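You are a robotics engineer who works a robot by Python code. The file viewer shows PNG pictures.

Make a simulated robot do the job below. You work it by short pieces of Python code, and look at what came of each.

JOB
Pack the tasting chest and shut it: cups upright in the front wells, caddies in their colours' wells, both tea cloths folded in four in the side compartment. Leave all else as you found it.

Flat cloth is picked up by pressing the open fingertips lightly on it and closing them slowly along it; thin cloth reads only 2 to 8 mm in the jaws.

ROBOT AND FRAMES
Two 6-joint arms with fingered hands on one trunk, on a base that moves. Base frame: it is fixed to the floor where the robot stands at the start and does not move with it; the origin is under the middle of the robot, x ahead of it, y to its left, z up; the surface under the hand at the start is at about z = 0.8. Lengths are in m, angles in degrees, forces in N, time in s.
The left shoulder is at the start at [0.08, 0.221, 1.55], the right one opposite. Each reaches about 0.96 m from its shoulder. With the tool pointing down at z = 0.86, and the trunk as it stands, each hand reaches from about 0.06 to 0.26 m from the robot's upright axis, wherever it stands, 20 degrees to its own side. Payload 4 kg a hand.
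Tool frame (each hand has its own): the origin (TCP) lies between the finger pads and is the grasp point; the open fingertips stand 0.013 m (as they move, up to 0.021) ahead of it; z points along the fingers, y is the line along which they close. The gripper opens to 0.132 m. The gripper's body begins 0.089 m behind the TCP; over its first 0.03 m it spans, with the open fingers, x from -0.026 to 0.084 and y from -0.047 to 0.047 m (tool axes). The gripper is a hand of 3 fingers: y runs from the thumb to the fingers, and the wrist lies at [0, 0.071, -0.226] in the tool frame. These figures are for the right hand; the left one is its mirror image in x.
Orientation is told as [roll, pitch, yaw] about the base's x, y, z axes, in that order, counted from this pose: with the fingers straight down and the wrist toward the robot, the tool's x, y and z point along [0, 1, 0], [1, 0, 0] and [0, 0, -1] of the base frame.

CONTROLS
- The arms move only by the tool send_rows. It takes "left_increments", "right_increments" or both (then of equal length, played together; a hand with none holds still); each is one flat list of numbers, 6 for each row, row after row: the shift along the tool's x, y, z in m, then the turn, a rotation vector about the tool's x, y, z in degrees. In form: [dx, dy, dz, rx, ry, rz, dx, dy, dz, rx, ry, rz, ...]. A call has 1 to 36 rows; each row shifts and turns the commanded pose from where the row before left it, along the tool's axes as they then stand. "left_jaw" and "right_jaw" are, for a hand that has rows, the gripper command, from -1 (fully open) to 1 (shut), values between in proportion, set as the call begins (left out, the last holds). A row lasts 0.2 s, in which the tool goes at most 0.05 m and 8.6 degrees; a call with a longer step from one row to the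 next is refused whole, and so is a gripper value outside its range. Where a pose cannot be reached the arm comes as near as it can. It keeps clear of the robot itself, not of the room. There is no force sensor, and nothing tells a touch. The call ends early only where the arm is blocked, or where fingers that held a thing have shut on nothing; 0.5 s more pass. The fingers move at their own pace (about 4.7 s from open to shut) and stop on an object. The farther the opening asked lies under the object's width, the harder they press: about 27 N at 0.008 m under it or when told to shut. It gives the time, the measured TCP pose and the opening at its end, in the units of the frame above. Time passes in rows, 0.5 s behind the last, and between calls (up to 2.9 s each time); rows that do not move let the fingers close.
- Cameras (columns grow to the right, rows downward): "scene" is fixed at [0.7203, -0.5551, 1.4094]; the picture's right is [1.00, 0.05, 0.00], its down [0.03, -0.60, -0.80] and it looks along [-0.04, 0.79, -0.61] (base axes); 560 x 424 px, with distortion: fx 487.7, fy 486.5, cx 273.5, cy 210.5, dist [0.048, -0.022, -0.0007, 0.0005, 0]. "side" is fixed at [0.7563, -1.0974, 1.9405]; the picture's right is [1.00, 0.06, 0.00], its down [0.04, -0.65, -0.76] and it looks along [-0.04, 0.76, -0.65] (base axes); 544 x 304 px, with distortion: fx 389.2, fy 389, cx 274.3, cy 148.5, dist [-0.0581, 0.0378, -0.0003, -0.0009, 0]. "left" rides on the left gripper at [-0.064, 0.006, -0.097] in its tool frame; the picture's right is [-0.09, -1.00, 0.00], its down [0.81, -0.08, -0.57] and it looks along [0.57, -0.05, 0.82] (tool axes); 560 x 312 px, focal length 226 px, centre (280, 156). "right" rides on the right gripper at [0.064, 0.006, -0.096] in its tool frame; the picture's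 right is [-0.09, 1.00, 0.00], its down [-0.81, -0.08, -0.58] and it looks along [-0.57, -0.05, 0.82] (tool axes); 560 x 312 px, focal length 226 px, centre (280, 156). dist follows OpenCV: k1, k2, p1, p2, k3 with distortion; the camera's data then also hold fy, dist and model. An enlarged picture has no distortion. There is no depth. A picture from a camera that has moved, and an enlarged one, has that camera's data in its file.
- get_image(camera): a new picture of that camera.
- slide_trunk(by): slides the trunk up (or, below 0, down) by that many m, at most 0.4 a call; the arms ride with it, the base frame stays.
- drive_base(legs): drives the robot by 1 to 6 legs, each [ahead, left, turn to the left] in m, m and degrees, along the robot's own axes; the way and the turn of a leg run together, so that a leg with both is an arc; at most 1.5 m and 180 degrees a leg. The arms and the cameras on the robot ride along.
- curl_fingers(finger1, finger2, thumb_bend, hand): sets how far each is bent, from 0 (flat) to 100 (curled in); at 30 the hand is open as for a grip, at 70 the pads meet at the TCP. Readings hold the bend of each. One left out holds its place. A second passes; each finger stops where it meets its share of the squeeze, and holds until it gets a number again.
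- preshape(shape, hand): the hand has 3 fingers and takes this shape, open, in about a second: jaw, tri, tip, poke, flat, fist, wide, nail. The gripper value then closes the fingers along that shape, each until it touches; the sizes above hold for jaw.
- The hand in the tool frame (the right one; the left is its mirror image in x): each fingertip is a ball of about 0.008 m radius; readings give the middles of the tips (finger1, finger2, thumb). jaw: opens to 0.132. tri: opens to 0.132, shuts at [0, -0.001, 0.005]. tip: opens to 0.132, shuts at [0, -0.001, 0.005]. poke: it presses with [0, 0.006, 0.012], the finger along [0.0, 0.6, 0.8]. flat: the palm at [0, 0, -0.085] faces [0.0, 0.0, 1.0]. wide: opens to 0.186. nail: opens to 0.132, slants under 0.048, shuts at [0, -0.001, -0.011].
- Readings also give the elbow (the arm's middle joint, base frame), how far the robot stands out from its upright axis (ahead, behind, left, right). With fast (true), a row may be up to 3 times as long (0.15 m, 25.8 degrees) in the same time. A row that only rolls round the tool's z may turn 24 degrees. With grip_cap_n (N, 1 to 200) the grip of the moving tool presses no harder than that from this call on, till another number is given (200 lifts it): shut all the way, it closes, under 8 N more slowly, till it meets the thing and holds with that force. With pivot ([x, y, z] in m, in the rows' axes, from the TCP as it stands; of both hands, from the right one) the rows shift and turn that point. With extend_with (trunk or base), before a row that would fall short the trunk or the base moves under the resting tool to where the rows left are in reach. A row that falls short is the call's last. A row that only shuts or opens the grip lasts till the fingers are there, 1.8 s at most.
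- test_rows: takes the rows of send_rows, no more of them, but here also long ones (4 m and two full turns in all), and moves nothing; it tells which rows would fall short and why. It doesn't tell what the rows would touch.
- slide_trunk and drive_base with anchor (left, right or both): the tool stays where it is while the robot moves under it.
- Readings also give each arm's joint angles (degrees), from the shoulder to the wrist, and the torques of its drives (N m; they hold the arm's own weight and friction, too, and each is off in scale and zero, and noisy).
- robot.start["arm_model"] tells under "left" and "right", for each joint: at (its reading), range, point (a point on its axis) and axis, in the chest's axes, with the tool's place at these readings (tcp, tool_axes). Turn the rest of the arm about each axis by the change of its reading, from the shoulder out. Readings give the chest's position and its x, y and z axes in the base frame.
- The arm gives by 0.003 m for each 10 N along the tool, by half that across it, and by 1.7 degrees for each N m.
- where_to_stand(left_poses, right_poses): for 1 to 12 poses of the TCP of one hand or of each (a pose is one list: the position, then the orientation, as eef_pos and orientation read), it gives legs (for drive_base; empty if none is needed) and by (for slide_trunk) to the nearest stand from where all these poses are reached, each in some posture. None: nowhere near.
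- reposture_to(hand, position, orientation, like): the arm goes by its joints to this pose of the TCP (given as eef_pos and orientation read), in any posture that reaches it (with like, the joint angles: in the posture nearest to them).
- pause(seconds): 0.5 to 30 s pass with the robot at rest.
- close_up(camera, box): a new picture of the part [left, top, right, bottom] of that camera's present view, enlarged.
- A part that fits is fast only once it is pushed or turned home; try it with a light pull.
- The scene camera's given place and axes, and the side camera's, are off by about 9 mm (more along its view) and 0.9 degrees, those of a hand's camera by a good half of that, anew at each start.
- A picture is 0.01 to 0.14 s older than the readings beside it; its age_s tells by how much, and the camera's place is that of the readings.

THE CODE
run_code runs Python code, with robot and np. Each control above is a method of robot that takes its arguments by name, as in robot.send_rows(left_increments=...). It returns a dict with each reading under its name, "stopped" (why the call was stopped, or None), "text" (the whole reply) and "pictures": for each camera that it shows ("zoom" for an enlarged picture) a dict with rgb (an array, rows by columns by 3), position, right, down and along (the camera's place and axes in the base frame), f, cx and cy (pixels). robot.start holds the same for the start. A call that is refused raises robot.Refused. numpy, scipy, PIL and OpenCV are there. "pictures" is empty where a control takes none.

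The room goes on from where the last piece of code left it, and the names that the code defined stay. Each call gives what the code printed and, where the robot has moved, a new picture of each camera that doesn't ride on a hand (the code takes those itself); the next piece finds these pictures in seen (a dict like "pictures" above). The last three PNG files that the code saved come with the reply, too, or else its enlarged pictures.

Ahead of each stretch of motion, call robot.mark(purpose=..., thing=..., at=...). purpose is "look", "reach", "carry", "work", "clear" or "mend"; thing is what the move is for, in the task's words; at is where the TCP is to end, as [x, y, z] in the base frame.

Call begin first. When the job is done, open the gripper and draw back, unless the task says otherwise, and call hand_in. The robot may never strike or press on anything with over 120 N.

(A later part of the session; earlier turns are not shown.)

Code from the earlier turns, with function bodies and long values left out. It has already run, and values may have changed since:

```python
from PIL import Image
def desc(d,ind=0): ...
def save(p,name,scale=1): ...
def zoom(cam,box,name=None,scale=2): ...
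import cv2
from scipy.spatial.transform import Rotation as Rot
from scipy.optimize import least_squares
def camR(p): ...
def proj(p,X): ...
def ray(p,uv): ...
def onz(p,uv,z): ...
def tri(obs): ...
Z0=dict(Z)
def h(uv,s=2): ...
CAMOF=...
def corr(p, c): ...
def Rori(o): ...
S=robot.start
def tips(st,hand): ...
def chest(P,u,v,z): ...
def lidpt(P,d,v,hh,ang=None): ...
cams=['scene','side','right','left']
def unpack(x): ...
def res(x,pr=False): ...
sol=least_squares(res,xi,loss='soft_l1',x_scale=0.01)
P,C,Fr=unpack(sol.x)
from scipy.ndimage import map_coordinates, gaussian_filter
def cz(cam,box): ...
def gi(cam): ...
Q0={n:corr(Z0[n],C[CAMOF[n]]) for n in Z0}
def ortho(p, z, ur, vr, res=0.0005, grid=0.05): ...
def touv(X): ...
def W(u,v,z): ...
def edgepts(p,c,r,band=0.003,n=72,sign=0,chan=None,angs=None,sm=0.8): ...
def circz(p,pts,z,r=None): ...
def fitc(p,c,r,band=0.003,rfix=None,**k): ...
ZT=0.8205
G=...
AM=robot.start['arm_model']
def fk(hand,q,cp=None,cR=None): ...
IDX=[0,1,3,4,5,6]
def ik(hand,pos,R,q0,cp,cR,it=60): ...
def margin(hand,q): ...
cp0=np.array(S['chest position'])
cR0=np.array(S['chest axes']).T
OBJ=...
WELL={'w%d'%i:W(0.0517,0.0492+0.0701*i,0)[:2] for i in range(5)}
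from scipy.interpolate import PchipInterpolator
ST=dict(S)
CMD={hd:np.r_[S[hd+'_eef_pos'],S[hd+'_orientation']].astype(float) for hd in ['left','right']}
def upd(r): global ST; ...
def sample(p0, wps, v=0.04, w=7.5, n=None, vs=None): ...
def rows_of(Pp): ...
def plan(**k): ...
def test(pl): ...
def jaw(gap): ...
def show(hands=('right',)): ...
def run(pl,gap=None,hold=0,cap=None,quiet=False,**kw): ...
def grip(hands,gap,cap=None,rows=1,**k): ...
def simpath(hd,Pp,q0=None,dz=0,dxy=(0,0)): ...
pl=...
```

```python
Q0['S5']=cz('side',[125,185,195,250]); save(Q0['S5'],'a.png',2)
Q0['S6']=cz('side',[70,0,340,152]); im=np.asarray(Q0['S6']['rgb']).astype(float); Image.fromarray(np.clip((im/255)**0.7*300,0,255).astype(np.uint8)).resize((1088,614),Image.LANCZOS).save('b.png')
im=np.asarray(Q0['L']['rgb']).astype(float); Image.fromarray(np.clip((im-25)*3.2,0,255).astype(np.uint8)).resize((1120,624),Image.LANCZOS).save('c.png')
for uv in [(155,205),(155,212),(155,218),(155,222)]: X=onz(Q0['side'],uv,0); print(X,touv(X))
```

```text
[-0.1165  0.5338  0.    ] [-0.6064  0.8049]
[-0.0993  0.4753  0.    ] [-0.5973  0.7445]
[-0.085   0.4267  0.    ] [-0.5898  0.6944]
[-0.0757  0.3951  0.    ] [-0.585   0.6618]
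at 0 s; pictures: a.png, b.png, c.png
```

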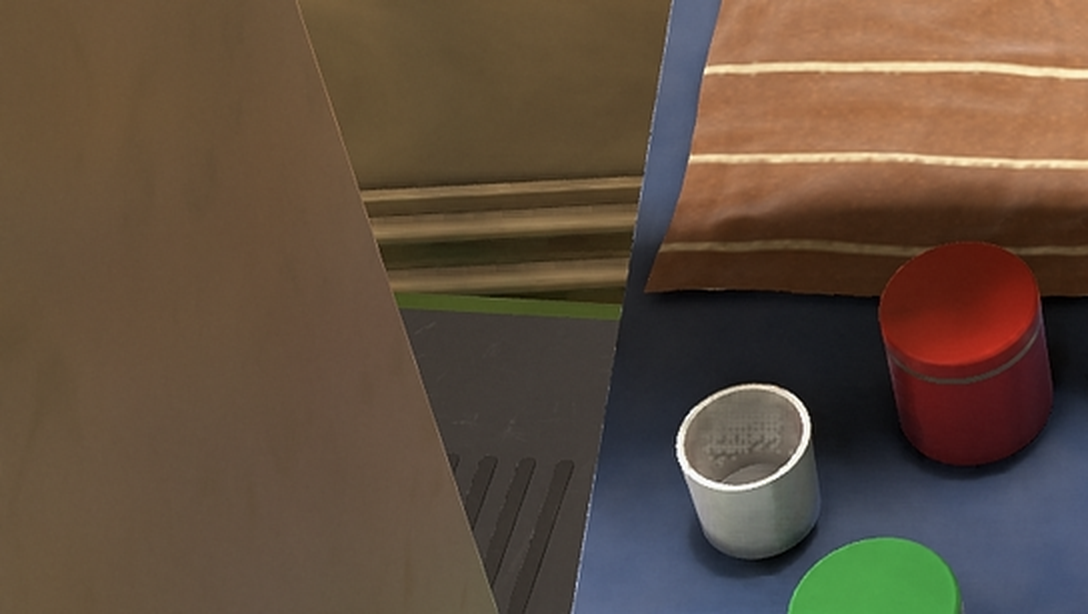

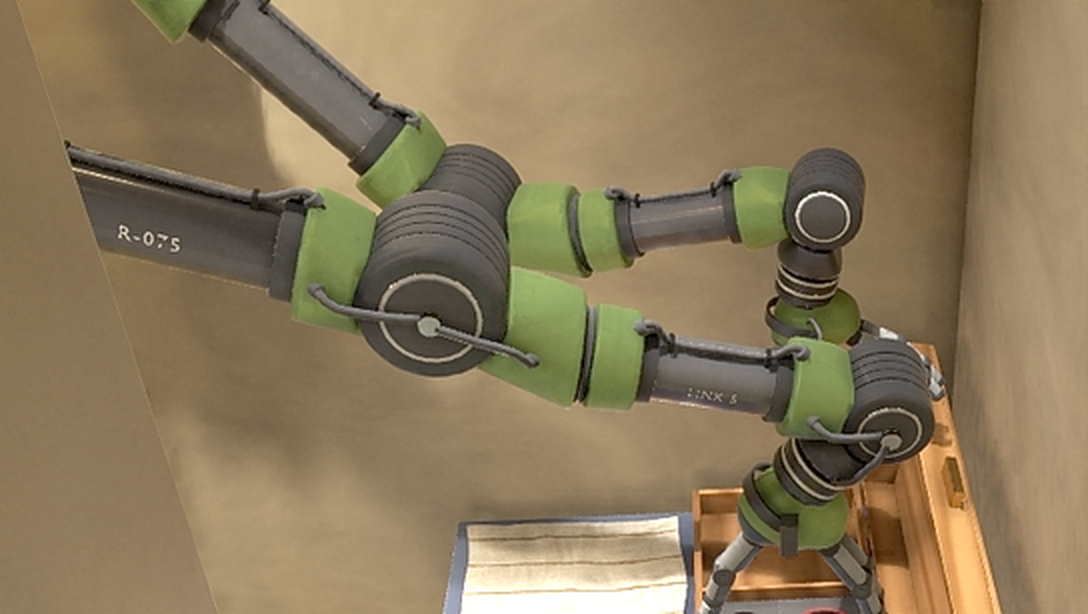

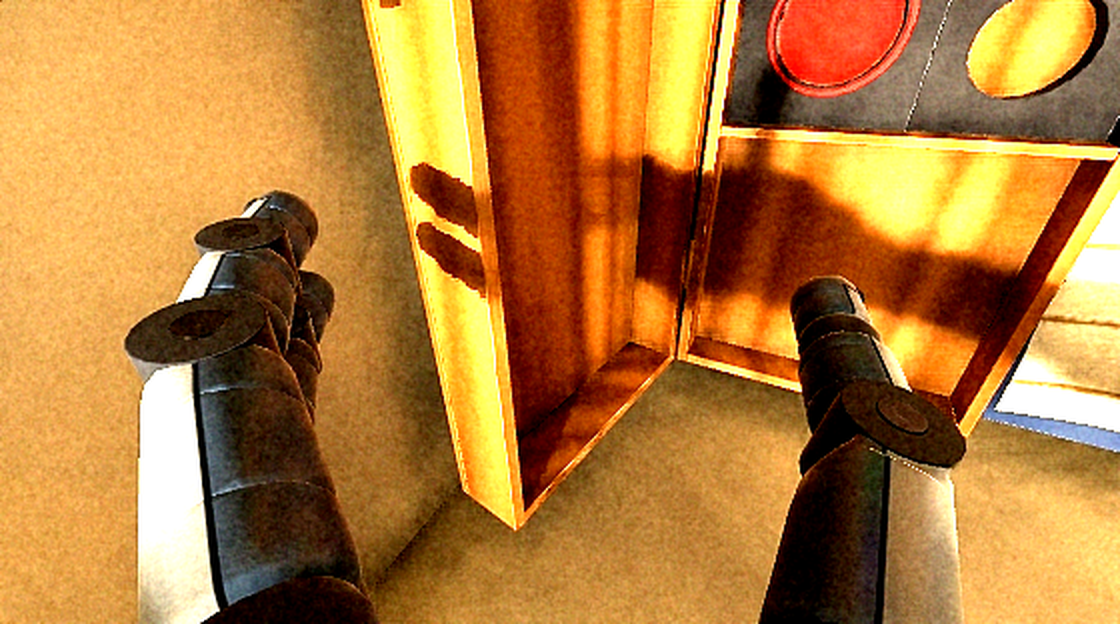

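```python
def ori_of(R,ref=None):
    R0=np.array([[0,1,0],[1,0,0],[0,0,-1.]]).T
    e=Rot.from_matrix(R@R0.T).as_euler('xyz',degrees=True)
    if ref is not None: e[2]+=360*np.round((ref[2]-e[2])/360)
    return e
def cpose(): return np.array(ST['chest position']),np.array(ST['chest axes']).T
def jplan(hd,target,N=None,q1=None,bump=None):
    cp,cR=cpose(); q0=np.array(ST[hd+'_joint angles'],float)
    qt,e=ik(hd,np.array(target[:3],float),Rori(target[3:]),q0 if q1 is None else q1,cp,cR,100); assert e<1e-3,(e,qt)
    n=N or 4
    while True:
        s=np.linspace(0,1,n+1); k=min(0.25,1.2/n); m=(s[:-1]+s[1:])/2
        vel=np.minimum(1,np.minimum(m,1-m)/k*0.6+0.4); s=np.r_[0,np.cumsum(vel)]; s/=s[-1]
        p0,R0,_,_=fk(hd,q0,cp,cR); dp=CMD[hd][:3]-p0; dr=Rot.from_matrix(Rori(CMD[hd][3:])@R0.T).as_rotvec()
        Pp=[]; ref=CMD[hd][3:]
        for a in s:
            q=q0+(qt-q0)*a+(0 if bump is None else np.array(bump)*np.sin(np.pi*a))
            p,R,_,_=fk(hd,q,cp,cR); ref=ori_of(Rot.from_rotvec(dr*(1-a)).as_matrix()@R,ref); Pp.append(np.r_[p+dp*(1-a),ref])
        Pp=np.array(Pp); Pp[0]=CMD[hd]; Pp[-1]=target; rw=rows_of(Pp)
        if N or (np.linalg.norm(rw[:,:3],axis=1).max()<0.0495 and np.linalg.norm(rw[:,3:],axis=1).max()<8.5): return Pp,qt
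        n+=1
for q in [(3,8,0,125,-15,-108,-130),(3,0,0,128,-15,-108,-130),(5,5,0,132,-15,-108,-140),(5,0,0,135,-15,-108,-140)]:
    p,R,pts,_=fk('left',q,*cpose()); print(q,p,ori_of(R),pts[3],pts[5])
Pr,qt=jplan('right',[0.5805,-0.2472,1.11,0,0,150],q1=[-1,14,0,107,-19,-85,-153],bump=[0,0,0,0,0,5,0]); print(np.round(Pr,3))
print(test({'right':Pr}))
```

```text
(3, 8, 0, 125, -15, -108, -130) [0.4934 0.2242 1.158 ] [  12.3813  -14.1485 -124.9661] [0.1697 0.2255 1.1835] [0.4454 0.24   1.389 ]
(3, 0, 0, 128, -15, -108, -130) [0.4382 0.2214 1.121 ] [   8.2568  -17.1872 -123.8514] [0.1179 0.2228 1.1746] [0.4105 0.2381 1.3552]
(5, 5, 0, 132, -15, -108, -140) [0.4622 0.2459 1.1729] [  10.5875   -9.9298 -131.2772] [0.1502 0.227  1.1793] [0.4103 0.2497 1.4036]
(5, 0, 0, 135, -15, -108, -140) [0.4294 0.2431 1.1572] [   9.1776  -11.3721 -131.0166] [0.1178 0.2242 1.1746] [0.3855 0.2476 1.3896]
[[  0.676  -0.098   1.062   0.1     0.1     0.1  ]
 [  0.686  -0.095   1.058   2.808  -2.844   3.699]
 [  0.701  -0.09    1.053   6.204  -7.612   9.323]
 [  0.713  -0.086   1.05    8.632 -12.523  15.151]
 [  0.723  -0.082   1.05   10.053 -17.403  21.318]
 [  0.73   -0.08    1.05   10.43  -22.07   27.96 ]
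 [  0.735  -0.079   1.052   9.741 -26.328  35.202]
 [  0.737  -0.079   1.054   8.004 -29.978  43.127]
 [  0.736  -0.08    1.056   5.315 -32.823  51.732]
 [  0.733  -0.083   1.059   1.881 -34.696  60.897]
 [  0.727  -0.087   1.062  -1.97  -35.484  70.378]
 [  0.72   -0.093   1.064  -5.834 -35.163  79.848]
 [  0.711  -0.101   1.066  -9.313 -33.797  88.984]
 [  0.7    -0.11    1.069 -12.098 -31.528  97.549]
 [  0.689  -0.121   1.071 -14.006 -28.539 105.43 ]
 [  0.676  -0.133   1.073 -14.967 -25.026 112.626]
 [  0.663  -0.147   1.076 -14.987 -21.176 119.208]
 [  0.649  -0.162   1.079 -14.113 -17.156 125.285]
 [  0.635  -0.179   1.084 -12.405 -13.112 130.974]
 [  0.62   -0.197   1.089  -9.922  -9.17  136.384]
 [  0.606  -0.215   1.096  -6.72   -5.44  141.609]
 [  0.59   -0.234   1.104  -2.85   -2.018 146.719]
 [  0.58   -0.247   1.11    0.      0.    150.   ]]
every row is in reach
right fingertips at the last pose, as now bent (base frame): [[0.505, -0.221, 1.107], [0.517, -0.201, 1.107], [0.64, -0.286, 1.108]]
at 0 s; pictures: scene, side
```

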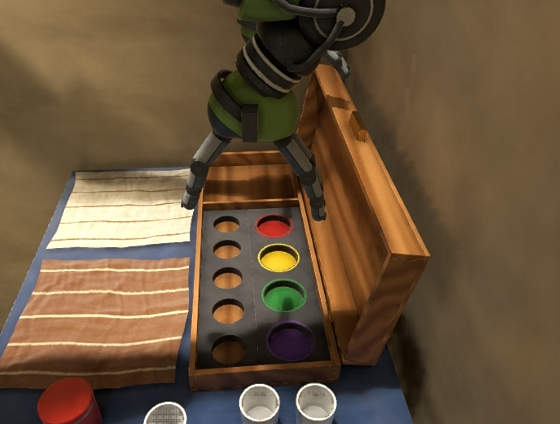

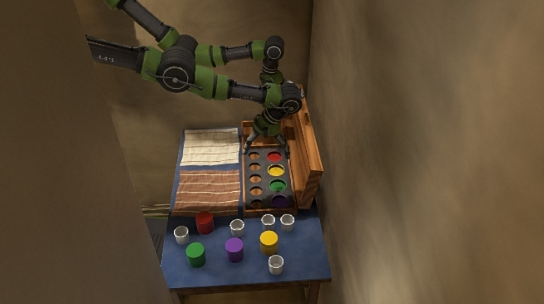

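```python
Pr=sample(CMD['right'],[[0.668,-0.12,1.06,2,-17,35],[0.635,-0.175,1.075,-6,-17,95],[0.5805,-0.2472,1.11,0,0,150]],w=7.8)
print(np.round(simpath('right',Pr),1))
Pl,qt=jplan('left',[0.43,0.245,1.155,9,-11,-128],N=len(Pr)-1,q1=[5,0,0,135,-15,-108,-140]); print(np.round(Pl,3),np.linalg.norm(rows_of(Pl)[:,3:],axis=1).max())
print(test({'right':Pr,'left':Pl}))
```

```text
[[ -10.4   60.6    0.    17.3    7.4 -115.    11.2    0.     6.3]
 [ -10.6   55.4    0.    28.     4.8 -115.     6.9    0.    34.2]
 [ -10.6   47.6    0.    43.9    0.8 -115.    -0.8    0.    59. ]
 [ -10.4   42.8    0.    53.3   -2.8 -115.    -9.4    0.    60.2]
 [  -9.9   39.5    0.    59.2   -5.8 -115.   -18.2    0.    53.2]
 [  -9.3   37.7    0.    62.2   -8.7 -115.   -27.     0.    44.5]
 [  -8.9   37.1    0.    63.2  -11.9 -115.   -35.8    0.    36.8]
 [  -8.7   36.1    0.    65.   -15.4 -115.   -44.4    0.    27.2]
 [  -8.5   34.7    0.    67.7  -18.7 -115.   -52.8    0.    15.1]
 [  -8.2   32.9    0.    71.   -21.4 -115.   -61.1    0.     0.3]
 [  -7.8   31.     0.    74.6  -23.4 -112.4  -69.2    2.6    0. ]
 [  -7.1   29.1    0.    78.1  -24.5 -109.5  -77.2    5.5    0. ]
 [  -6.2   27.4    0.    81.2  -24.6 -106.6  -85.2    8.4    0. ]
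 [  -5.1   26.2    0.    83.6  -23.9 -103.9  -93.2   11.1    0. ]
 [  -4.    25.3    0.    85.5  -23.  -101.7 -101.3   13.3    0. ]
 [  -3.3   24.5    0.    87.5  -22.6  -99.6 -109.3   15.4    0. ]
 [  -2.8   23.4    0.    89.9  -22.4  -97.5 -117.3   17.5    0. ]
 [  -2.5   22.     0.    92.8  -22.4  -95.3 -125.2   19.7    0. ]
 [  -2.3   20.2    0.    96.1  -22.1  -92.9 -133.    22.1    0. ]
 [  -2.    18.     0.    99.9  -21.6  -90.3 -140.7   24.7    0. ]
 [  -1.6   15.5    0.   104.1  -20.6  -87.3 -148.4   23.6    0. ]
 [  -1.2   13.7    0.   106.9  -19.5  -85.2 -153.4   18.6    0. ]]
[[   0.729    0.221    1.065    0.     -28.6      0.   ]
 [   0.727    0.218    1.067   -0.288  -29.804   -3.938]
 [   0.723    0.213    1.071   -0.346  -31.585  -10.196]
 [   0.717    0.209    1.075    0.058  -33.219  -16.709]
 [   0.709    0.204    1.08     0.901  -34.638  -23.478]
 [   0.7      0.201    1.084    2.144  -35.779  -30.484]
 [   0.689    0.197    1.089    3.72   -36.583  -37.689]
 [   0.676    0.194    1.094    5.54   -37.002  -45.03 ]
 [   0.663    0.192    1.098    7.497  -37.005  -52.427]
 [   0.648    0.191    1.102    9.471  -36.575  -59.788]
 [   0.632    0.191    1.107   11.342  -35.716  -67.023]
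 [   0.615    0.191    1.111   13.004  -34.449  -74.053]
 [   0.598    0.192    1.115   14.367  -32.81   -80.819]
 [   0.58     0.195    1.119   15.366  -30.845  -87.287]
 [   0.561    0.198    1.123   15.96   -28.608  -93.443]
 [   0.542    0.203    1.127   16.124  -26.156  -99.295]
 [   0.522    0.208    1.131   15.85   -23.547 -104.863]
 [   0.502    0.214    1.135   15.139  -20.84  -110.179]
 [   0.482    0.222    1.14    14.     -18.091 -115.276]
 [   0.463    0.23     1.145   12.444  -15.353 -120.193]
 [   0.443    0.239    1.151   10.484  -12.679 -124.963]
 [   0.43     0.245    1.155    9.     -11.    -128.   ]] 6.535157324442923
right hand would fall short: row 1, 2, 3, 4, 5, 6, 7, 8, 9, 10, 11, 12, 13, 14, 15, 16, 18 (row 1: joint 3 at its end (1 is at the shoulder); short by 0.003 m and 3.0 degrees; another posture of the arm reaches the last pose; with extend_with the robot looks for a place from which the rows are in reach)
left fingertips at the last pose, as now bent (base frame): [[0.374, 0.193, 1.163], [0.393, 0.179, 1.167], [0.474, 0.302, 1.138]]
right fingertips at the last pose, as now bent (base frame): [[0.506, -0.222, 1.107], [0.518, -0.201, 1.107], [0.641, -0.286, 1.108]]
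at 0 s; pictures: scene, side
```

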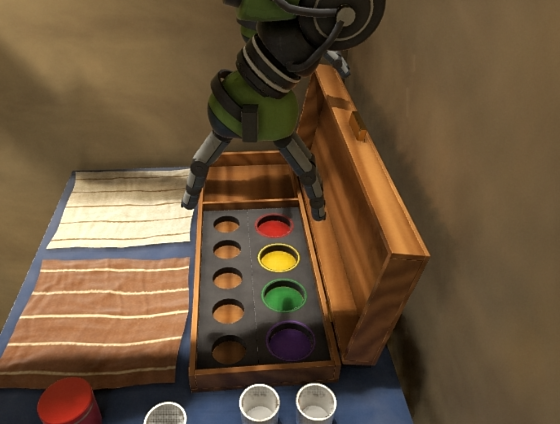

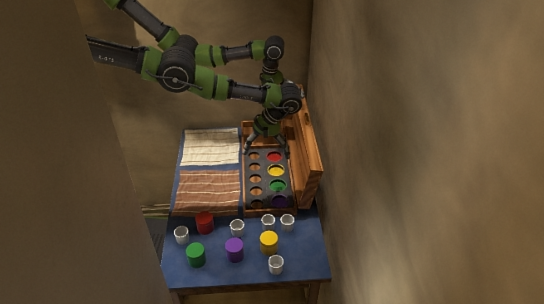

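```python
Pr,qt=jplan('right',[0.5805,-0.2472,1.11,0,0,150],q1=[-1,14,0,107,-19,-85,-153],bump=[-2,-7,0,9,-4,1,0]); print(np.round(Pr,3))
Pl,qt=jplan('left',[0.43,0.245,1.155,9,-11,-128],N=len(Pr)-1,q1=[5,0,0,135,-15,-108,-140])
t=test({'right':Pr,'left':Pl}); print(t)
if t.startswith('every row') and Pr[:,0].max()<0.71 and Pr[:,2].min()>1.0:
    robot.mark(purpose='reach',thing='cup',at=[0.5805,-0.2472,0.92])
    run({'right':Pr,'left':Pl},gap={'right':0.066,'left':0.05})
    V={}; V['r1']=(gi('right'),dict(ST)); save(V['r1'][0],'a.png',2)
    print(ST['right_fingertips'],ST['left_fingertips'])
```

```text
[[  0.676  -0.098   1.062   0.1     0.1     0.1  ]
 [  0.684  -0.095   1.055   2.425  -2.697   4.035]
 [  0.694  -0.09    1.046   5.263  -7.138  10.182]
 [  0.702  -0.085   1.039   7.196 -11.608  16.52 ]
 [  0.707  -0.082   1.035   8.223 -15.954  23.148]
 [  0.709  -0.079   1.032   8.352 -20.017  30.154]
 [  0.708  -0.078   1.031   7.608 -23.645  37.605]
 [  0.705  -0.078   1.031   6.058 -26.688  45.525]
 [  0.699  -0.079   1.032   3.818 -29.015  53.879]
 [  0.693  -0.082   1.035   1.074 -30.524  62.557]
 [  0.684  -0.087   1.038  -1.932 -31.155  71.387]
 [  0.675  -0.093   1.041  -4.925 -30.905  80.161]
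 [  0.666  -0.1     1.045  -7.644 -29.825  88.682]
 [  0.656  -0.11    1.05   -9.876 -28.01   96.798]
 [  0.645  -0.121   1.055 -11.476 -25.581 104.423]
 [  0.636  -0.133   1.06  -12.364 -22.675 111.539]
 [  0.626  -0.147   1.065 -12.511 -19.422 118.175]
 [  0.617  -0.162   1.071 -11.918 -15.949 124.394]
 [  0.608  -0.179   1.078 -10.602 -12.369 130.27 ]
 [  0.6    -0.196   1.085  -8.584  -8.787 135.883]
 [  0.592  -0.215   1.094  -5.886  -5.301 141.307]
 [  0.585  -0.234   1.103  -2.528  -2.002 146.604]
 [  0.58   -0.247   1.11    0.      0.    150.   ]]
every row is in reach
left fingertips at the last pose, as now bent (base frame): [[0.374, 0.193, 1.163], [0.393, 0.179, 1.167], [0.474, 0.302, 1.138]]
right fingertips at the last pose, as now bent (base frame): [[0.505, -0.222, 1.107], [0.517, -0.201, 1.107], [0.64, -0.286, 1.109]]
right t 6.0 [0.5748, -0.2481, 1.1121] [-0.1, 0.0, 150.1] err mm [-5.7 -0.9  2.1] [ 0.1 -0.   0.1] gap 0.0654 q [-1.0, 12.7, 0.0, 108.9, -19.3, -86.0, -153.9] chest z 1.5493 stopped None
left t 6.0 [0.4285, 0.2447, 1.1566] [9.2, -11.1, -128.1] err mm [-1.5 -0.3  1.6] [-0.2 -0.1 -0.1] gap 0.0499 q [4.8, -0.6, 0.0, 135.8, -16.6, -108.4, -137.8] chest z 1.5493 stopped None
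[[0.0126, 0.0409, 0.0045], [-0.0117, 0.0415, 0.0049], [-0.0002, -0.0425, 0.004]] [[-0.0123, 0.0333, 0.0058], [0.0121, 0.0321, 0.0057], [0.0001, -0.0338, 0.0039]]
at 6 s; pictures: scene, side, a.png
```

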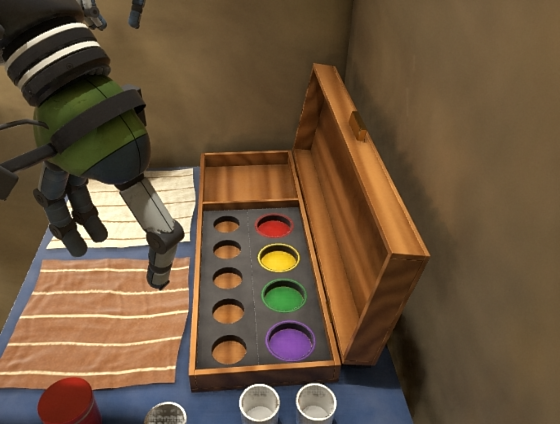

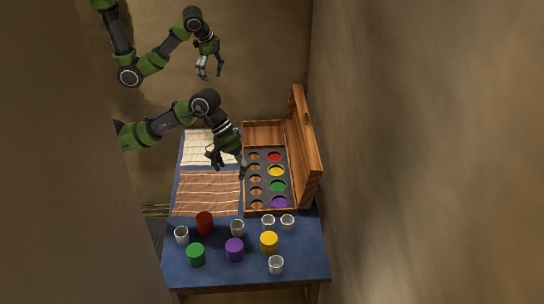

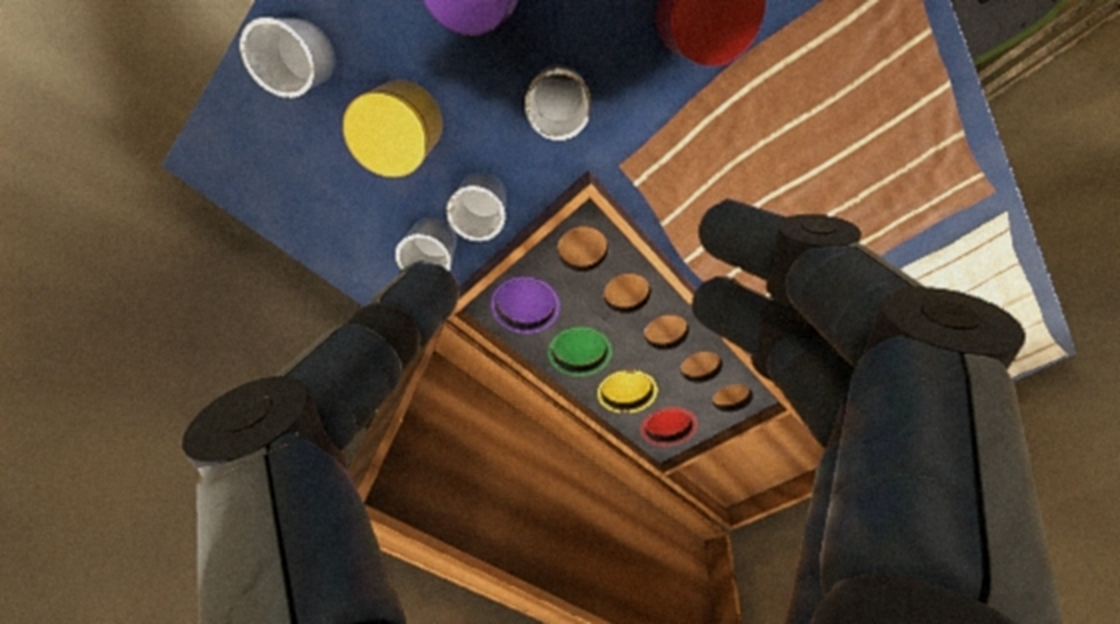

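```python
print(ST['chest position'],ST['chest axes'],ST['robot x, y, heading'])
Q0['Ra']=cz('right',[105,0,305,145]); Q0['Rb']=cz('right',[225,80,405,235])
Q0['Sc']=cz('scene',[190,135,440,400]); Q0['Sw']=cz('scene',[35,150,215,285]); Q0['Sb']=cz('scene',[0,240,215,400]); Q0['Sl']=cz('scene',[290,50,440,270]); Q0['Dl']=cz('side',[270,75,335,215])
Q0['La']=gi('left')
r=upd(robot.slide_trunk(by=-0.19))
for hd in CMD: CMD[hd][2]-=0.19
show(('right','left')); print(ST['chest position'],ST['chest axes'])
Q0['Rc']=gi('right'); save(Q0['Rc'],'a.png',2)
Q0['Lb']=gi('left'); save(Q0['Lb'],'b.png',2)
```

```text
[0.0033, 0.0001, 1.5493] [[1.0, 0.0, -0.0021], [0.0, 1.0, -0.0001], [0.0021, 0.0001, 1.0]] [0.0008, 0.0001, 0.2]
right t 8.7 [0.5752, -0.2479, 0.9233] [-0.1, 0.0, 150.1] err mm [-5.3 -0.7  3.3] [ 0.1 -0.   0.1] gap 0.0654 q [-1.0, 12.8, 0.0, 108.9, -19.3, -86.1, -153.9] chest z 1.3596 stopped None
left t 8.7 [0.4281, 0.2447, 0.9672] [9.2, -11.1, -128.1] err mm [-1.9 -0.3  2.2] [-0.2 -0.1 -0.1] gap 0.0499 q [4.8, -0.6, 0.0, 135.9, -16.6, -108.5, -137.9] chest z 1.3596 stopped None
[0.0032, 0.0001, 1.3596] [[1.0, 0.0, -0.0024], [0.0, 1.0, -0.0001], [0.0024, 0.0001, 1.0]]
at 9 s; pictures: scene, side, a.png, b.png
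```

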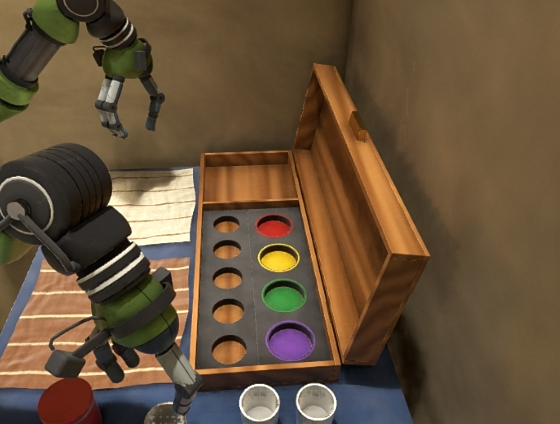

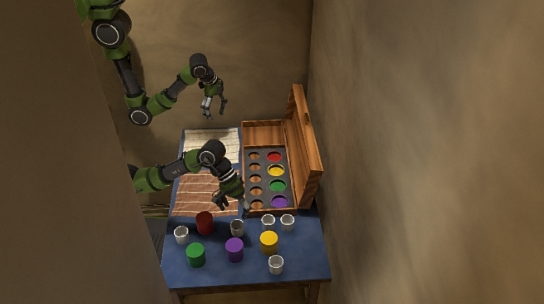

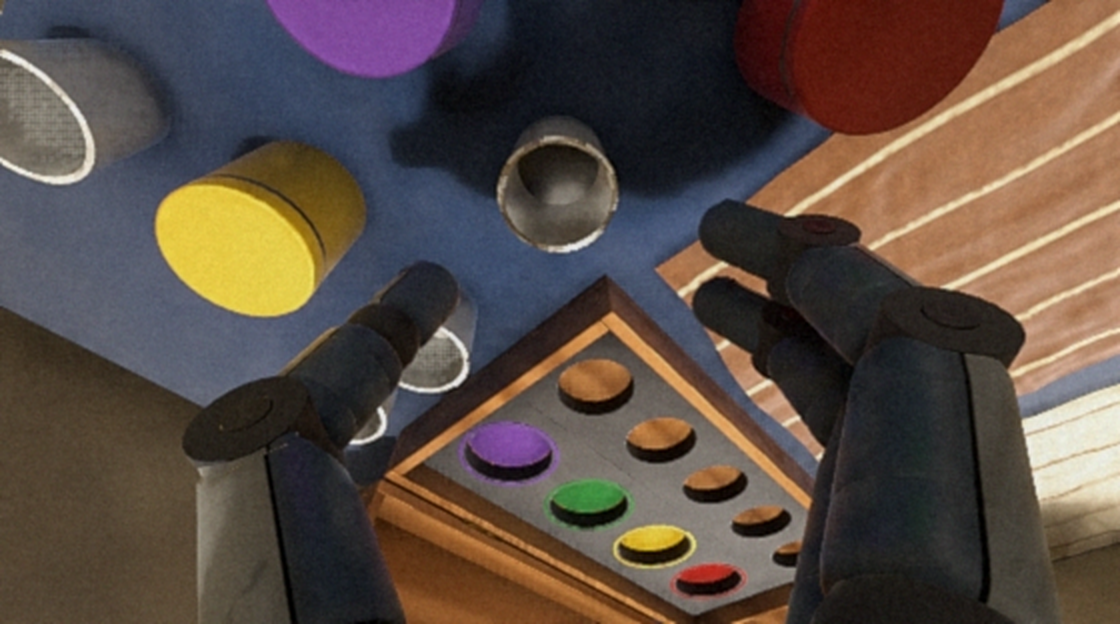

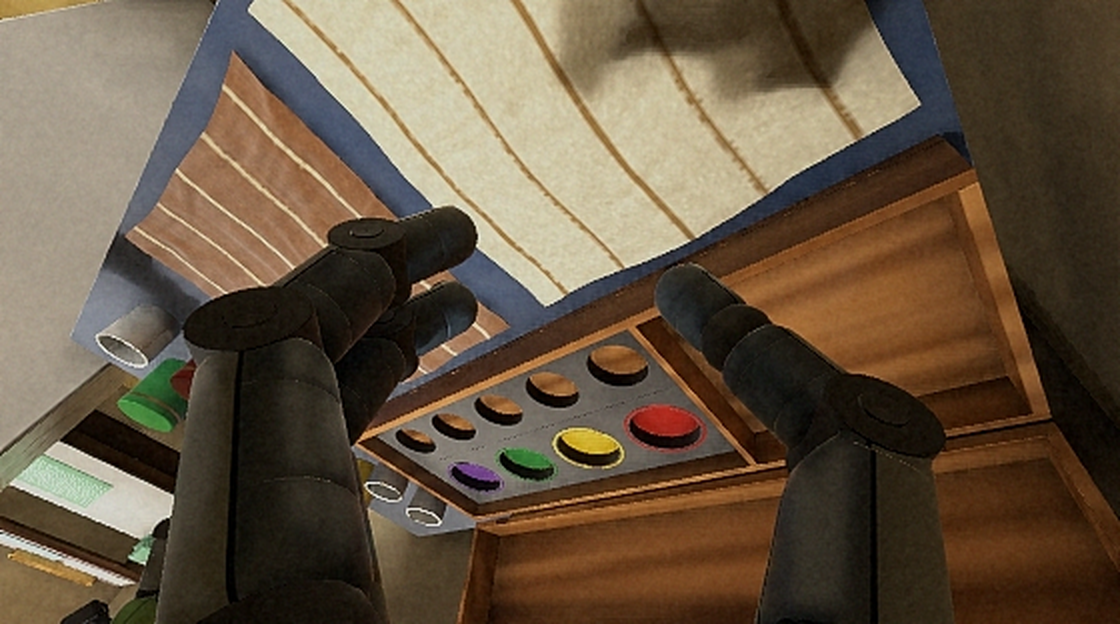

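```python
Q0['Rd']=cz('right',[215,45,345,135]); Q0['Re']=cz('right',[215,170,405,310]); Q0['Rf']=cz('right',[60,60,200,170]); Q0['Lc']=cz('left',[185,150,375,270])
for n in Z0: Q0[n]['raw']=Z0[n]; Q0[n]['cam']=CAMOF[n]
ZC,ZK=0.8448,0.8594
def targets():
    T={}
    for n,xy in OBJ.items(): T[n]=(np.r_[xy,ZC if 'cup' in n else ZK],0.0246 if 'cup' in n else 0.0299,dict(sign=-1))
    for n,ch in [('purple',(1,-1,1)),('green',(-1,2,-1)),('yellow',(1,1,-2)),('red',(2,-1,-1))]: T['w'+n]=(np.r_[WELL['w'+n],ZT],0.0357,dict(sign=-1,chan=ch))
    for i in range(5): T['w%d'%i]=(np.r_[WELL['w%d'%i],ZT],0.0246,{})
    return T
import warnings; warnings.filterwarnings('ignore')
def collect(ns,band=0.004):
    out=[]
    for n in ns:
        for k,(c0,r0,kw) in targets().items():
            p=Q0[n]; uv=proj(p,c0)[0]; H_,W_=p['rgb'].shape[:2]
            if not(0<uv[0]<W_ and 0<uv[1]<H_): continue
            try: c,r,e,m,pts=fitc(p,c0,r0,band,**kw)
            except Exception: continue
            if m>=60 and e<0.27 and abs(r-r0)<0.0007: out.append((n,k,proj(p,c)[0])); print(n,k,np.round((c-c0)[:2]*1000,1),round(r,4),round(e,2),end=' | ')
        print()
    return out
OB=collect(['W1','W2','R5','L1','S4','S2','S3','R6','R7','A3','A4','Ra','Rb','Rd','Re','Rf','Lc','Sc'])
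```

```text
W1 wpurple [ 0.1 -0.1] 0.0356 0.1 | W1 w0 [ 0.1 -0. ] 0.0247 0.16 | W1 w1 [-0.  0.] 0.0246 0.15 | 
W2 wyellow [ 0.1 -0.3] 0.0358 0.09 | W2 wred [ 0.  -0.1] 0.0357 0.09 | W2 w2 [0. 0.] 0.0247 0.15 | W2 w3 [-0. -0.] 0.0246 0.12 | W2 w4 [-0.1  0.1] 0.0245 0.17 | 
R5 wpurple [-0.1  0.3] 0.0354 0.11 | 

S4 wpurple [-0.1  0.2] 0.0356 0.16 | S4 wgreen [-0.2 -0.2] 0.0359 0.14 | S4 wyellow [-0.3 -0.3] 0.0361 0.16 | S4 wred [-0.5 -0.2] 0.036 0.17 | S4 w0 [ 0.1 -0.1] 0.0246 0.25 | S4 w1 [-0.1 -0.3] 0.0246 0.18 | S4 w2 [-0.1 -0.3] 0.0246 0.14 | S4 w3 [-0.2 -0.4] 0.0246 0.15 | S4 w4 [-0.3 -0.4] 0.0245 0.18 | 
S2 cupA [-0.2 -0.3] 0.0246 0.11 | S2 cupB [0.  0.5] 0.0246 0.11 | S2 green [-0.5  0.8] 0.0296 0.19 | S2 purple [-0.1  0.9] 0.0298 0.13 | S2 red [0.4 0.6] 0.0303 0.25 | 
S3 cupB [-0.1  0.6] 0.0246 0.1 | S3 cupC [-0.2  0.4] 0.0246 0.1 | S3 cupD [-0.2  0.4] 0.0247 0.1 | S3 cupE [-0.1  0.1] 0.0246 0.09 | S3 purple [-0.2  1.1] 0.0299 0.15 | S3 yellow [-0.2  0.8] 0.0299 0.12 | 
R6 cupB [ 0.4 -0.8] 0.0247 0.07 | R6 cupC [ 0.2 -0.6] 0.0247 0.08 | R6 cupD [-0.  -0.2] 0.0246 0.07 | R6 cupE [ 0.1 -0.1] 0.0246 0.14 | R6 yellow [ 0.3 -0.7] 0.03 0.14 | 
R7 cupB [ 0.4 -0.9] 0.0247 0.07 | R7 green [-1.  -3.1] 0.0297 0.27 | 
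A3 cupC [-0.   0.1] 0.0247 0.03 | A3 cupD [0.2 0. ] 0.0247 0.04 | 
A4 red [-0.8  0.3] 0.0305 0.11 | 
Ra cupB [ 1.6 -0.7] 0.0247 0.1 | Ra cupC [ 1.4 -0.6] 0.0248 0.09 | Ra cupD [ 1.4 -0.4] 0.0248 0.16 | Ra cupE [ 1.6 -0.9] 0.0247 0.09 | Ra yellow [ 1.7 -0.5] 0.0301 0.09 | Ra w0 [ 0.7 -0.9] 0.0244 0.16 | 
Rb cupC [ 1.4 -0.6] 0.0248 0.09 | Rb cupD [ 1.  -0.8] 0.0245 0.25 | Rb wpurple [ 0.8 -0.4] 0.0361 0.13 | Rb w0 [ 0.7 -1. ] 0.0244 0.19 | Rb w1 [ 0.7 -1.3] 0.0244 0.22 | Rb w2 [ 0.6 -1.9] 0.0245 0.18 | Rb w3 [ 0.6 -2.2] 0.0243 0.25 | 
Rd cupB [ 1.1 -0.4] 0.0246 0.06 | 
Re wpurple [ 0.4 -0.3] 0.0357 0.14 | Re wgreen [ 0. -1.] 0.0359 0.24 | Re wyellow [-0.1 -1.2] 0.0362 0.26 | Re w0 [ 0.  -1.2] 0.0244 0.12 | Re w1 [ 0.  -1.7] 0.0243 0.16 | Re w2 [-0.1 -2.2] 0.0242 0.17 | Re w3 [-0.1 -2.7] 0.024 0.14 | 
Rf yellow [ 1.7 -0.5] 0.0303 0.08 | 
Lc wred [ 4.1 -1.7] 0.036 0.21 | Lc w0 [ 3.8 -3.4] 0.0245 0.22 | Lc w1 [ 3.8 -2.6] 0.0245 0.2 | Lc w2 [ 3.5 -1.7] 0.0246 0.2 | Lc w3 [ 3.4 -1.3] 0.0246 0.14 | Lc w4 [ 3.3 -0.9] 0.0246 0.13 | 
Sc wpurple [-0.2  0.3] 0.0358 0.1 | Sc wgreen [-0.2  0.2] 0.0362 0.13 | Sc w0 [-0.2  0.1] 0.0246 0.2 | Sc w1 [-0.3  0.1] 0.0247 0.17 | Sc w2 [-0.3  0.2] 0.0246 0.19 | Sc w3 [-0.4  0.2] 0.0246 0.18 | Sc w4 [-0.5  0.3] 0.0245 0.25 |
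at 9 s; pictures: 051_zoom.png, 052_zoom.png, 053_zoom.png
```

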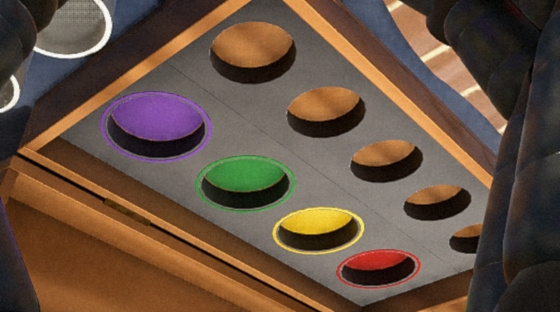

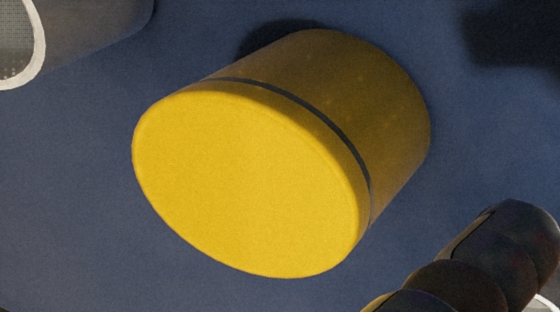

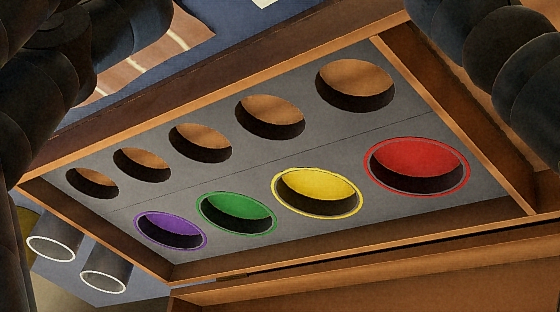

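```python
on=list(OBJ); n0=len(sol.x)
def wellxy(P,L):
    D={'w%d'%i:chest(P,L[0],L[1]+L[2]*i,0)[:2] for i in range(5)}
    D.update({'w'+n:chest(P,L[3],L[4]+L[5]*i,0)[:2] for i,n in enumerate(['purple','green','yellow','red'])}); return D
POSEG={'R5':0,'R6':0,'R7':0,'Ra':1,'Rb':1,'Rd':2,'Re':2,'Rf':2,'L1':3,'Lc':4}
def res2(x,pr=False):
    r=list(res(x[:n0])); P,C,Fr=unpack(x[:n0]); y=x[n0:]; zt,zc,zk=y[:3]; L=y[3:9]; O=y[9:27].reshape(-1,2); dP=y[27:42].reshape(-1,3)
    X={k:np.r_[v,zt] for k,v in wellxy(P,L).items()}; X.update({k:np.r_[O[i],zc if 'cup' in k else zk] for i,k in enumerate(on)})
    QQ={n:corr(Q0[n]['raw'],C[Q0[n]['cam']]) for n in set(o[0] for o in OB)}
    for n in QQ:
        if n in POSEG: QQ[n]['position']=QQ[n]['position']+dP[POSEG[n]]
    for n,k,uv in OB:
        q=QQ[n]; e=(proj(q,X[k])[0]-uv)/q['f']*np.linalg.norm(X[k]-q['position'])*1000; r+=list(e/0.2)
        if pr and abs(e).max()>0.35: print(n,k,np.round(e,2))
    r+=list(dP.ravel()/0.0004)
    return np.array(r)
x2=np.r_[sol.x,ZT,ZC,ZK,0.0517,0.0492,0.0701,0.1398,0.0575,0.0871,np.array([OBJ[k] for k in on]).ravel(),np.zeros(15)]
s2=least_squares(res2,x2,loss='soft_l1',x_scale=0.01,max_nfev=40); res2(s2.x,True)
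P,C,Fr=unpack(s2.x[:n0]); y=s2.x[n0:]; ZT,ZC,ZK=y[:3]; WELL=wellxy(P,y[3:9]); OBJ={k:y[9+2*i:11+2*i] for i,k in enumerate(on)}
print({k:round(float(v),4) for k,v in P.items()},np.degrees(P['yaw'])); print(y[:9]); print(OBJ,WELL); print(y[27:].reshape(-1,3)*1000)
for c in cams: print(c,C[c][:3],np.degrees(C[c][3:]))
sd=np.sqrt(np.diag(np.linalg.inv(s2.jac.T@s2.jac))); print(sd[:4],sd[n0:n0+13])
for n in Q0:
    q=corr(Q0[n]['raw'],C[Q0[n]['cam']]); q['raw']=Q0[n]['raw']; q['cam']=Q0[n]['cam']; Q0[n]=q
def draw(p,pts=(),circles=(),scale=2,name='a.png',balls=()):
    im=cv2.resize(np.asarray(p['rgb']).astype(np.uint8),None,fx=scale,fy=scale,interpolation=cv2.INTER_CUBIC)
    f=lambda X:(proj(p,X)+.5)*scale-.5
    for X in pts: cv2.drawMarker(im,tuple(int(round(a)) for a in f(X)[0]),(255,0,255),cv2.MARKER_CROSS,10,1)
    a=np.linspace(0,2*np.pi,60)
    for c,r in circles: cv2.polylines(im,[(f(np.array(c)+r*np.stack([np.cos(a),np.sin(a),0*a],1))*16).astype(np.int32)],True,(0,255,255),1,cv2.LINE_AA,4)
    for c in balls:
        d=c-p['position']; d/=np.linalg.norm(d); e1=np.cross(d,[0.3,0.2,1]); e1/=np.linalg.norm(e1); e2=np.cross(d,e1)
        cv2.polylines(im,[(f(c+0.008*(np.outer(np.cos(a),e1)+np.outer(np.sin(a),e2)))*16).astype(np.int32)],True,(255,0,255),1,cv2.LINE_AA,4)
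    Image.fromarray(im).save(name)
draw(Q0['Rc'],balls=tips(ST,'right'),circles=[(np.r_[OBJ['cupB'],ZC],0.0245),(np.r_[OBJ['cupB'],P['zt']],0.021),(np.r_[OBJ['yellow'],ZK],0.03),(np.r_[OBJ['yellow'],P['zt']],0.03)])
draw(Q0['Lb'],balls=tips(ST,'left'),name='b.png')
draw(Q0['S3'],circles=[(np.r_[OBJ['cupE'],ZC],0.0245),(np.r_[OBJ['cupE'],P['zt']],0.021),(np.r_[OBJ['yellow'],ZK],0.03),(np.r_[OBJ['yellow'],P['zt']],0.03)],name='c.png')
```

```text
Rb cupD [-0.01  0.44]
{'x0': 0.5955, 'y0': -0.1803, 'yaw': 0.1373, 'zt': 0.8011, 'D': 0.1995, 'W': 0.56, 'H': 0.0373, 't': 0.008, 'vd0': 0.3714, 'vd1': 0.3764, 'ang': 1.7389, 'LH': 0.0452, 'gap': 0.003} 7.864412694096739
[0.8212 0.8465 0.8617 0.0515 0.0492 0.0699 0.1395 0.0577 0.0868]
{'cupA': array([ 0.3904, -0.2905]), 'cupB': array([ 0.5814, -0.2475]), 'cupC': array([ 0.6896, -0.2175]), 'cupD': array([ 0.7583, -0.2124]), 'cupE': array([ 0.7272, -0.3876]), 'green': array([ 0.4584, -0.3721]), 'purple': array([ 0.585 , -0.3435]), 'yellow': array([ 0.6985, -0.3069]), 'red': array([ 0.4619, -0.2346])} {'w0': array([ 0.6398, -0.1245]), 'w1': array([ 0.6302, -0.0552]), 'w2': array([0.6207, 0.014 ]), 'w3': array([0.6111, 0.0833]), 'w4': array([0.6015, 0.1526]), 'wpurple': array([ 0.7259, -0.104 ]), 'wgreen': array([ 0.714 , -0.0181]), 'wyellow': array([0.7021, 0.0679]), 'wred': array([0.6902, 0.1539])}
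[[-0.0688  0.0566  0.1567]
 [ 0.1199 -0.0595  0.0626]
 [-0.1091  0.0761 -0.0848]
 [ 0.      0.     -0.    ]
 [-0.037  -0.036   0.0845]]
scene [-0.0039  0.006   0.0151] [-0.2933  0.7273 -0.3352]
side [ 0.0002 -0.0022 -0.0108] [ 0.1103  0.2273 -0.3296]
right [-0.004   0.0028 -0.0051] [-0.0077  0.0225 -0.0113]
left [-0.0019  0.0034 -0.007 ] [ 0.3029  0.4274 -0.0728]
[0.0004 0.0003 0.001  0.0012] [0.0009 0.0009 0.0009 0.0003 0.0004 0.0001 0.0004 0.0004 0.0001 0.0006 0.0005 0.0003 0.0003]
at 9 s; pictures: a.png, b.png, c.png
```

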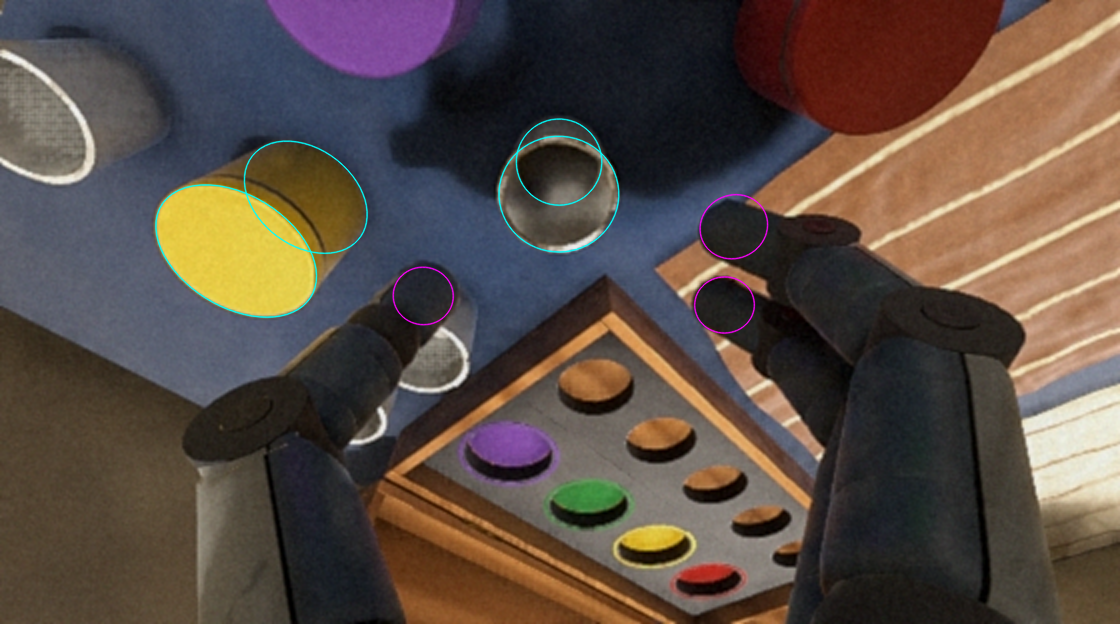

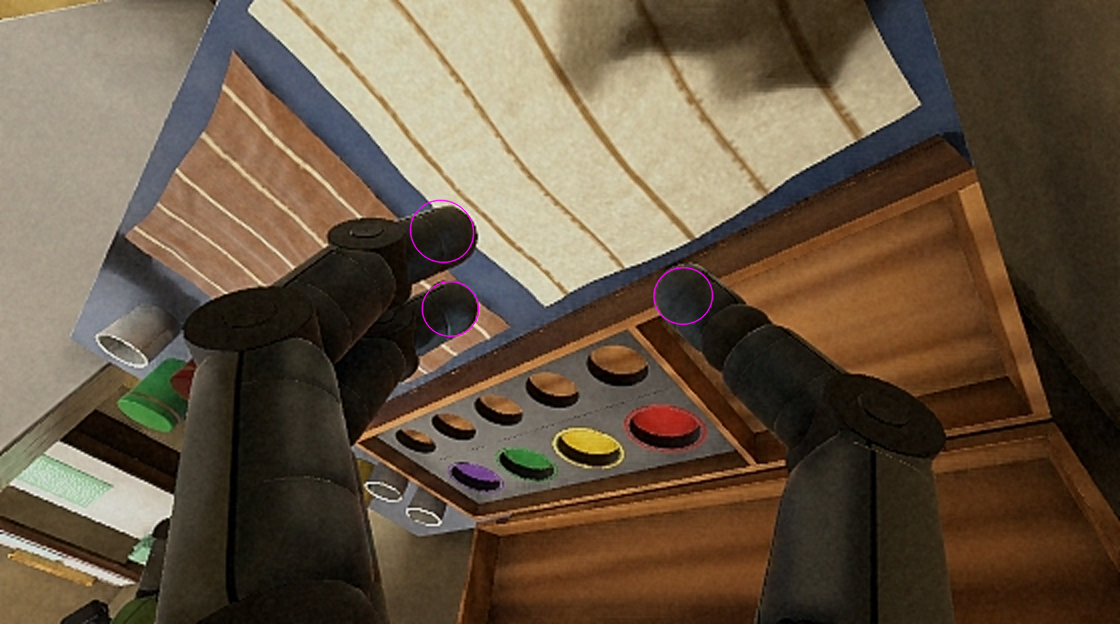

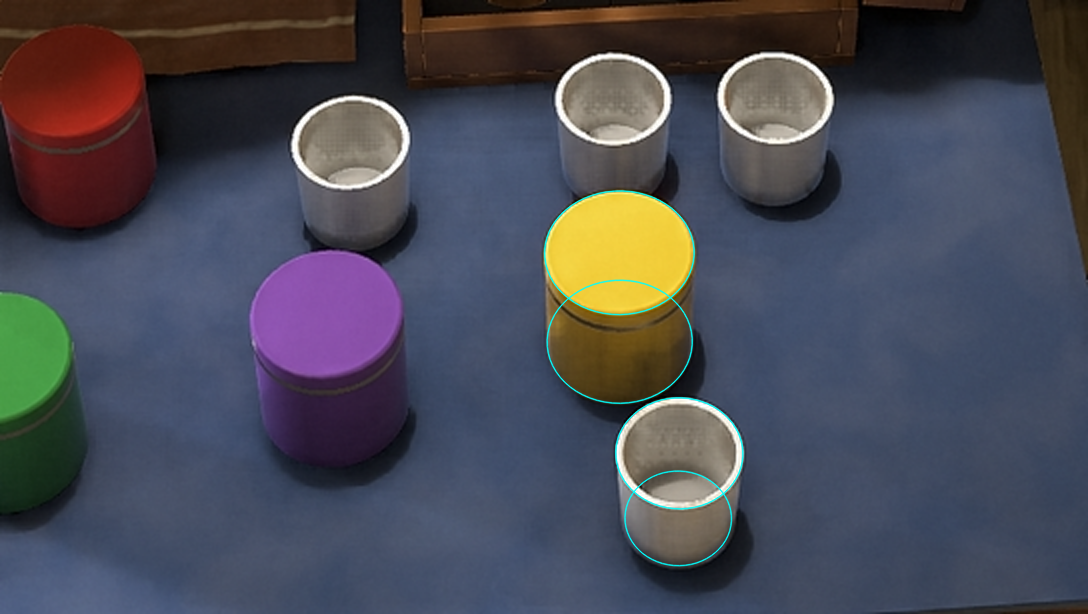

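```python
def sync(*hs):
    for hd in hs:
        o=np.array(ST[hd+'_orientation'],float); o[2]+=360*np.round((CMD[hd][5]-o[2])/360); CMD[hd]=np.r_[ST[hd+'_eef_pos'],o]
sync('right','left')
x,y_=OBJ['cupB']; ZG=0.842
robot.mark(purpose='reach',thing='cup',at=[x,y_,ZG])
run(plan(right=[[x,y_,0.875,0,0,150],[x,y_,ZG,0,0,150]],vs=[0.025,0.015]))
p=gi('right'); draw(p,balls=tips(ST,'right'),circles=[(np.r_[OBJ['cupB'],ZC],0.0245)])
print(fitc(p,np.r_[OBJ['cupB'],ZC],0.0245,sign=-1)[:4])
e=np.array(ST['right_eef_pos'])-CMD['right'][:3]
if np.abs(e).max()<0.002:
    grip(['right'],0.0,cap=12)
    print(ST['right_fingertips'],ST['right_bend'])
    p=gi('right'); draw(p,balls=tips(ST,'right'),circles=[(np.r_[OBJ['cupB'],ZC],0.0245)],name='b.png')
    print(fitc(p,np.r_[OBJ['cupB'],ZC],0.0245,sign=-1)[:4])
```

```text
right t 10.2 [0.5806, -0.2477, 0.8418] [-0.1, -0.1, 150.1] err mm [-0.8 -0.2 -0.2] [0.1 0.  0.1] gap 0.0654 q [-1.0, 9.7, 0.0, 98.7, -20.1, -73.6, -149.3] chest z 1.3597 stopped None
(array([ 0.582 , -0.2475,  0.8465]), np.float64(0.024702373149238892), np.float64(0.1224641131207238), 72)
right t 12.1 [0.5806, -0.2477, 0.8415] [-0.1, -0.1, 150.1] err mm [-0.8 -0.2 -0.5] [0.1 0.  0.1] gap 0.0409 q [-1.0, 9.7, 0.0, 98.7, -20.1, -73.6, -149.3] chest z 1.3596 stopped None
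[[0.0119, 0.0295, 0.0051], [-0.0123, 0.0285, 0.0052], [0.0002, -0.0281, 0.0033]] [58.0, 58.0, 58.0]
(array([ 0.5795, -0.2457,  0.8465]), np.float64(0.024770989297486175), np.float64(0.1308329981332731), 72)
at 12 s; pictures: scene, side, a.png, b.png
```

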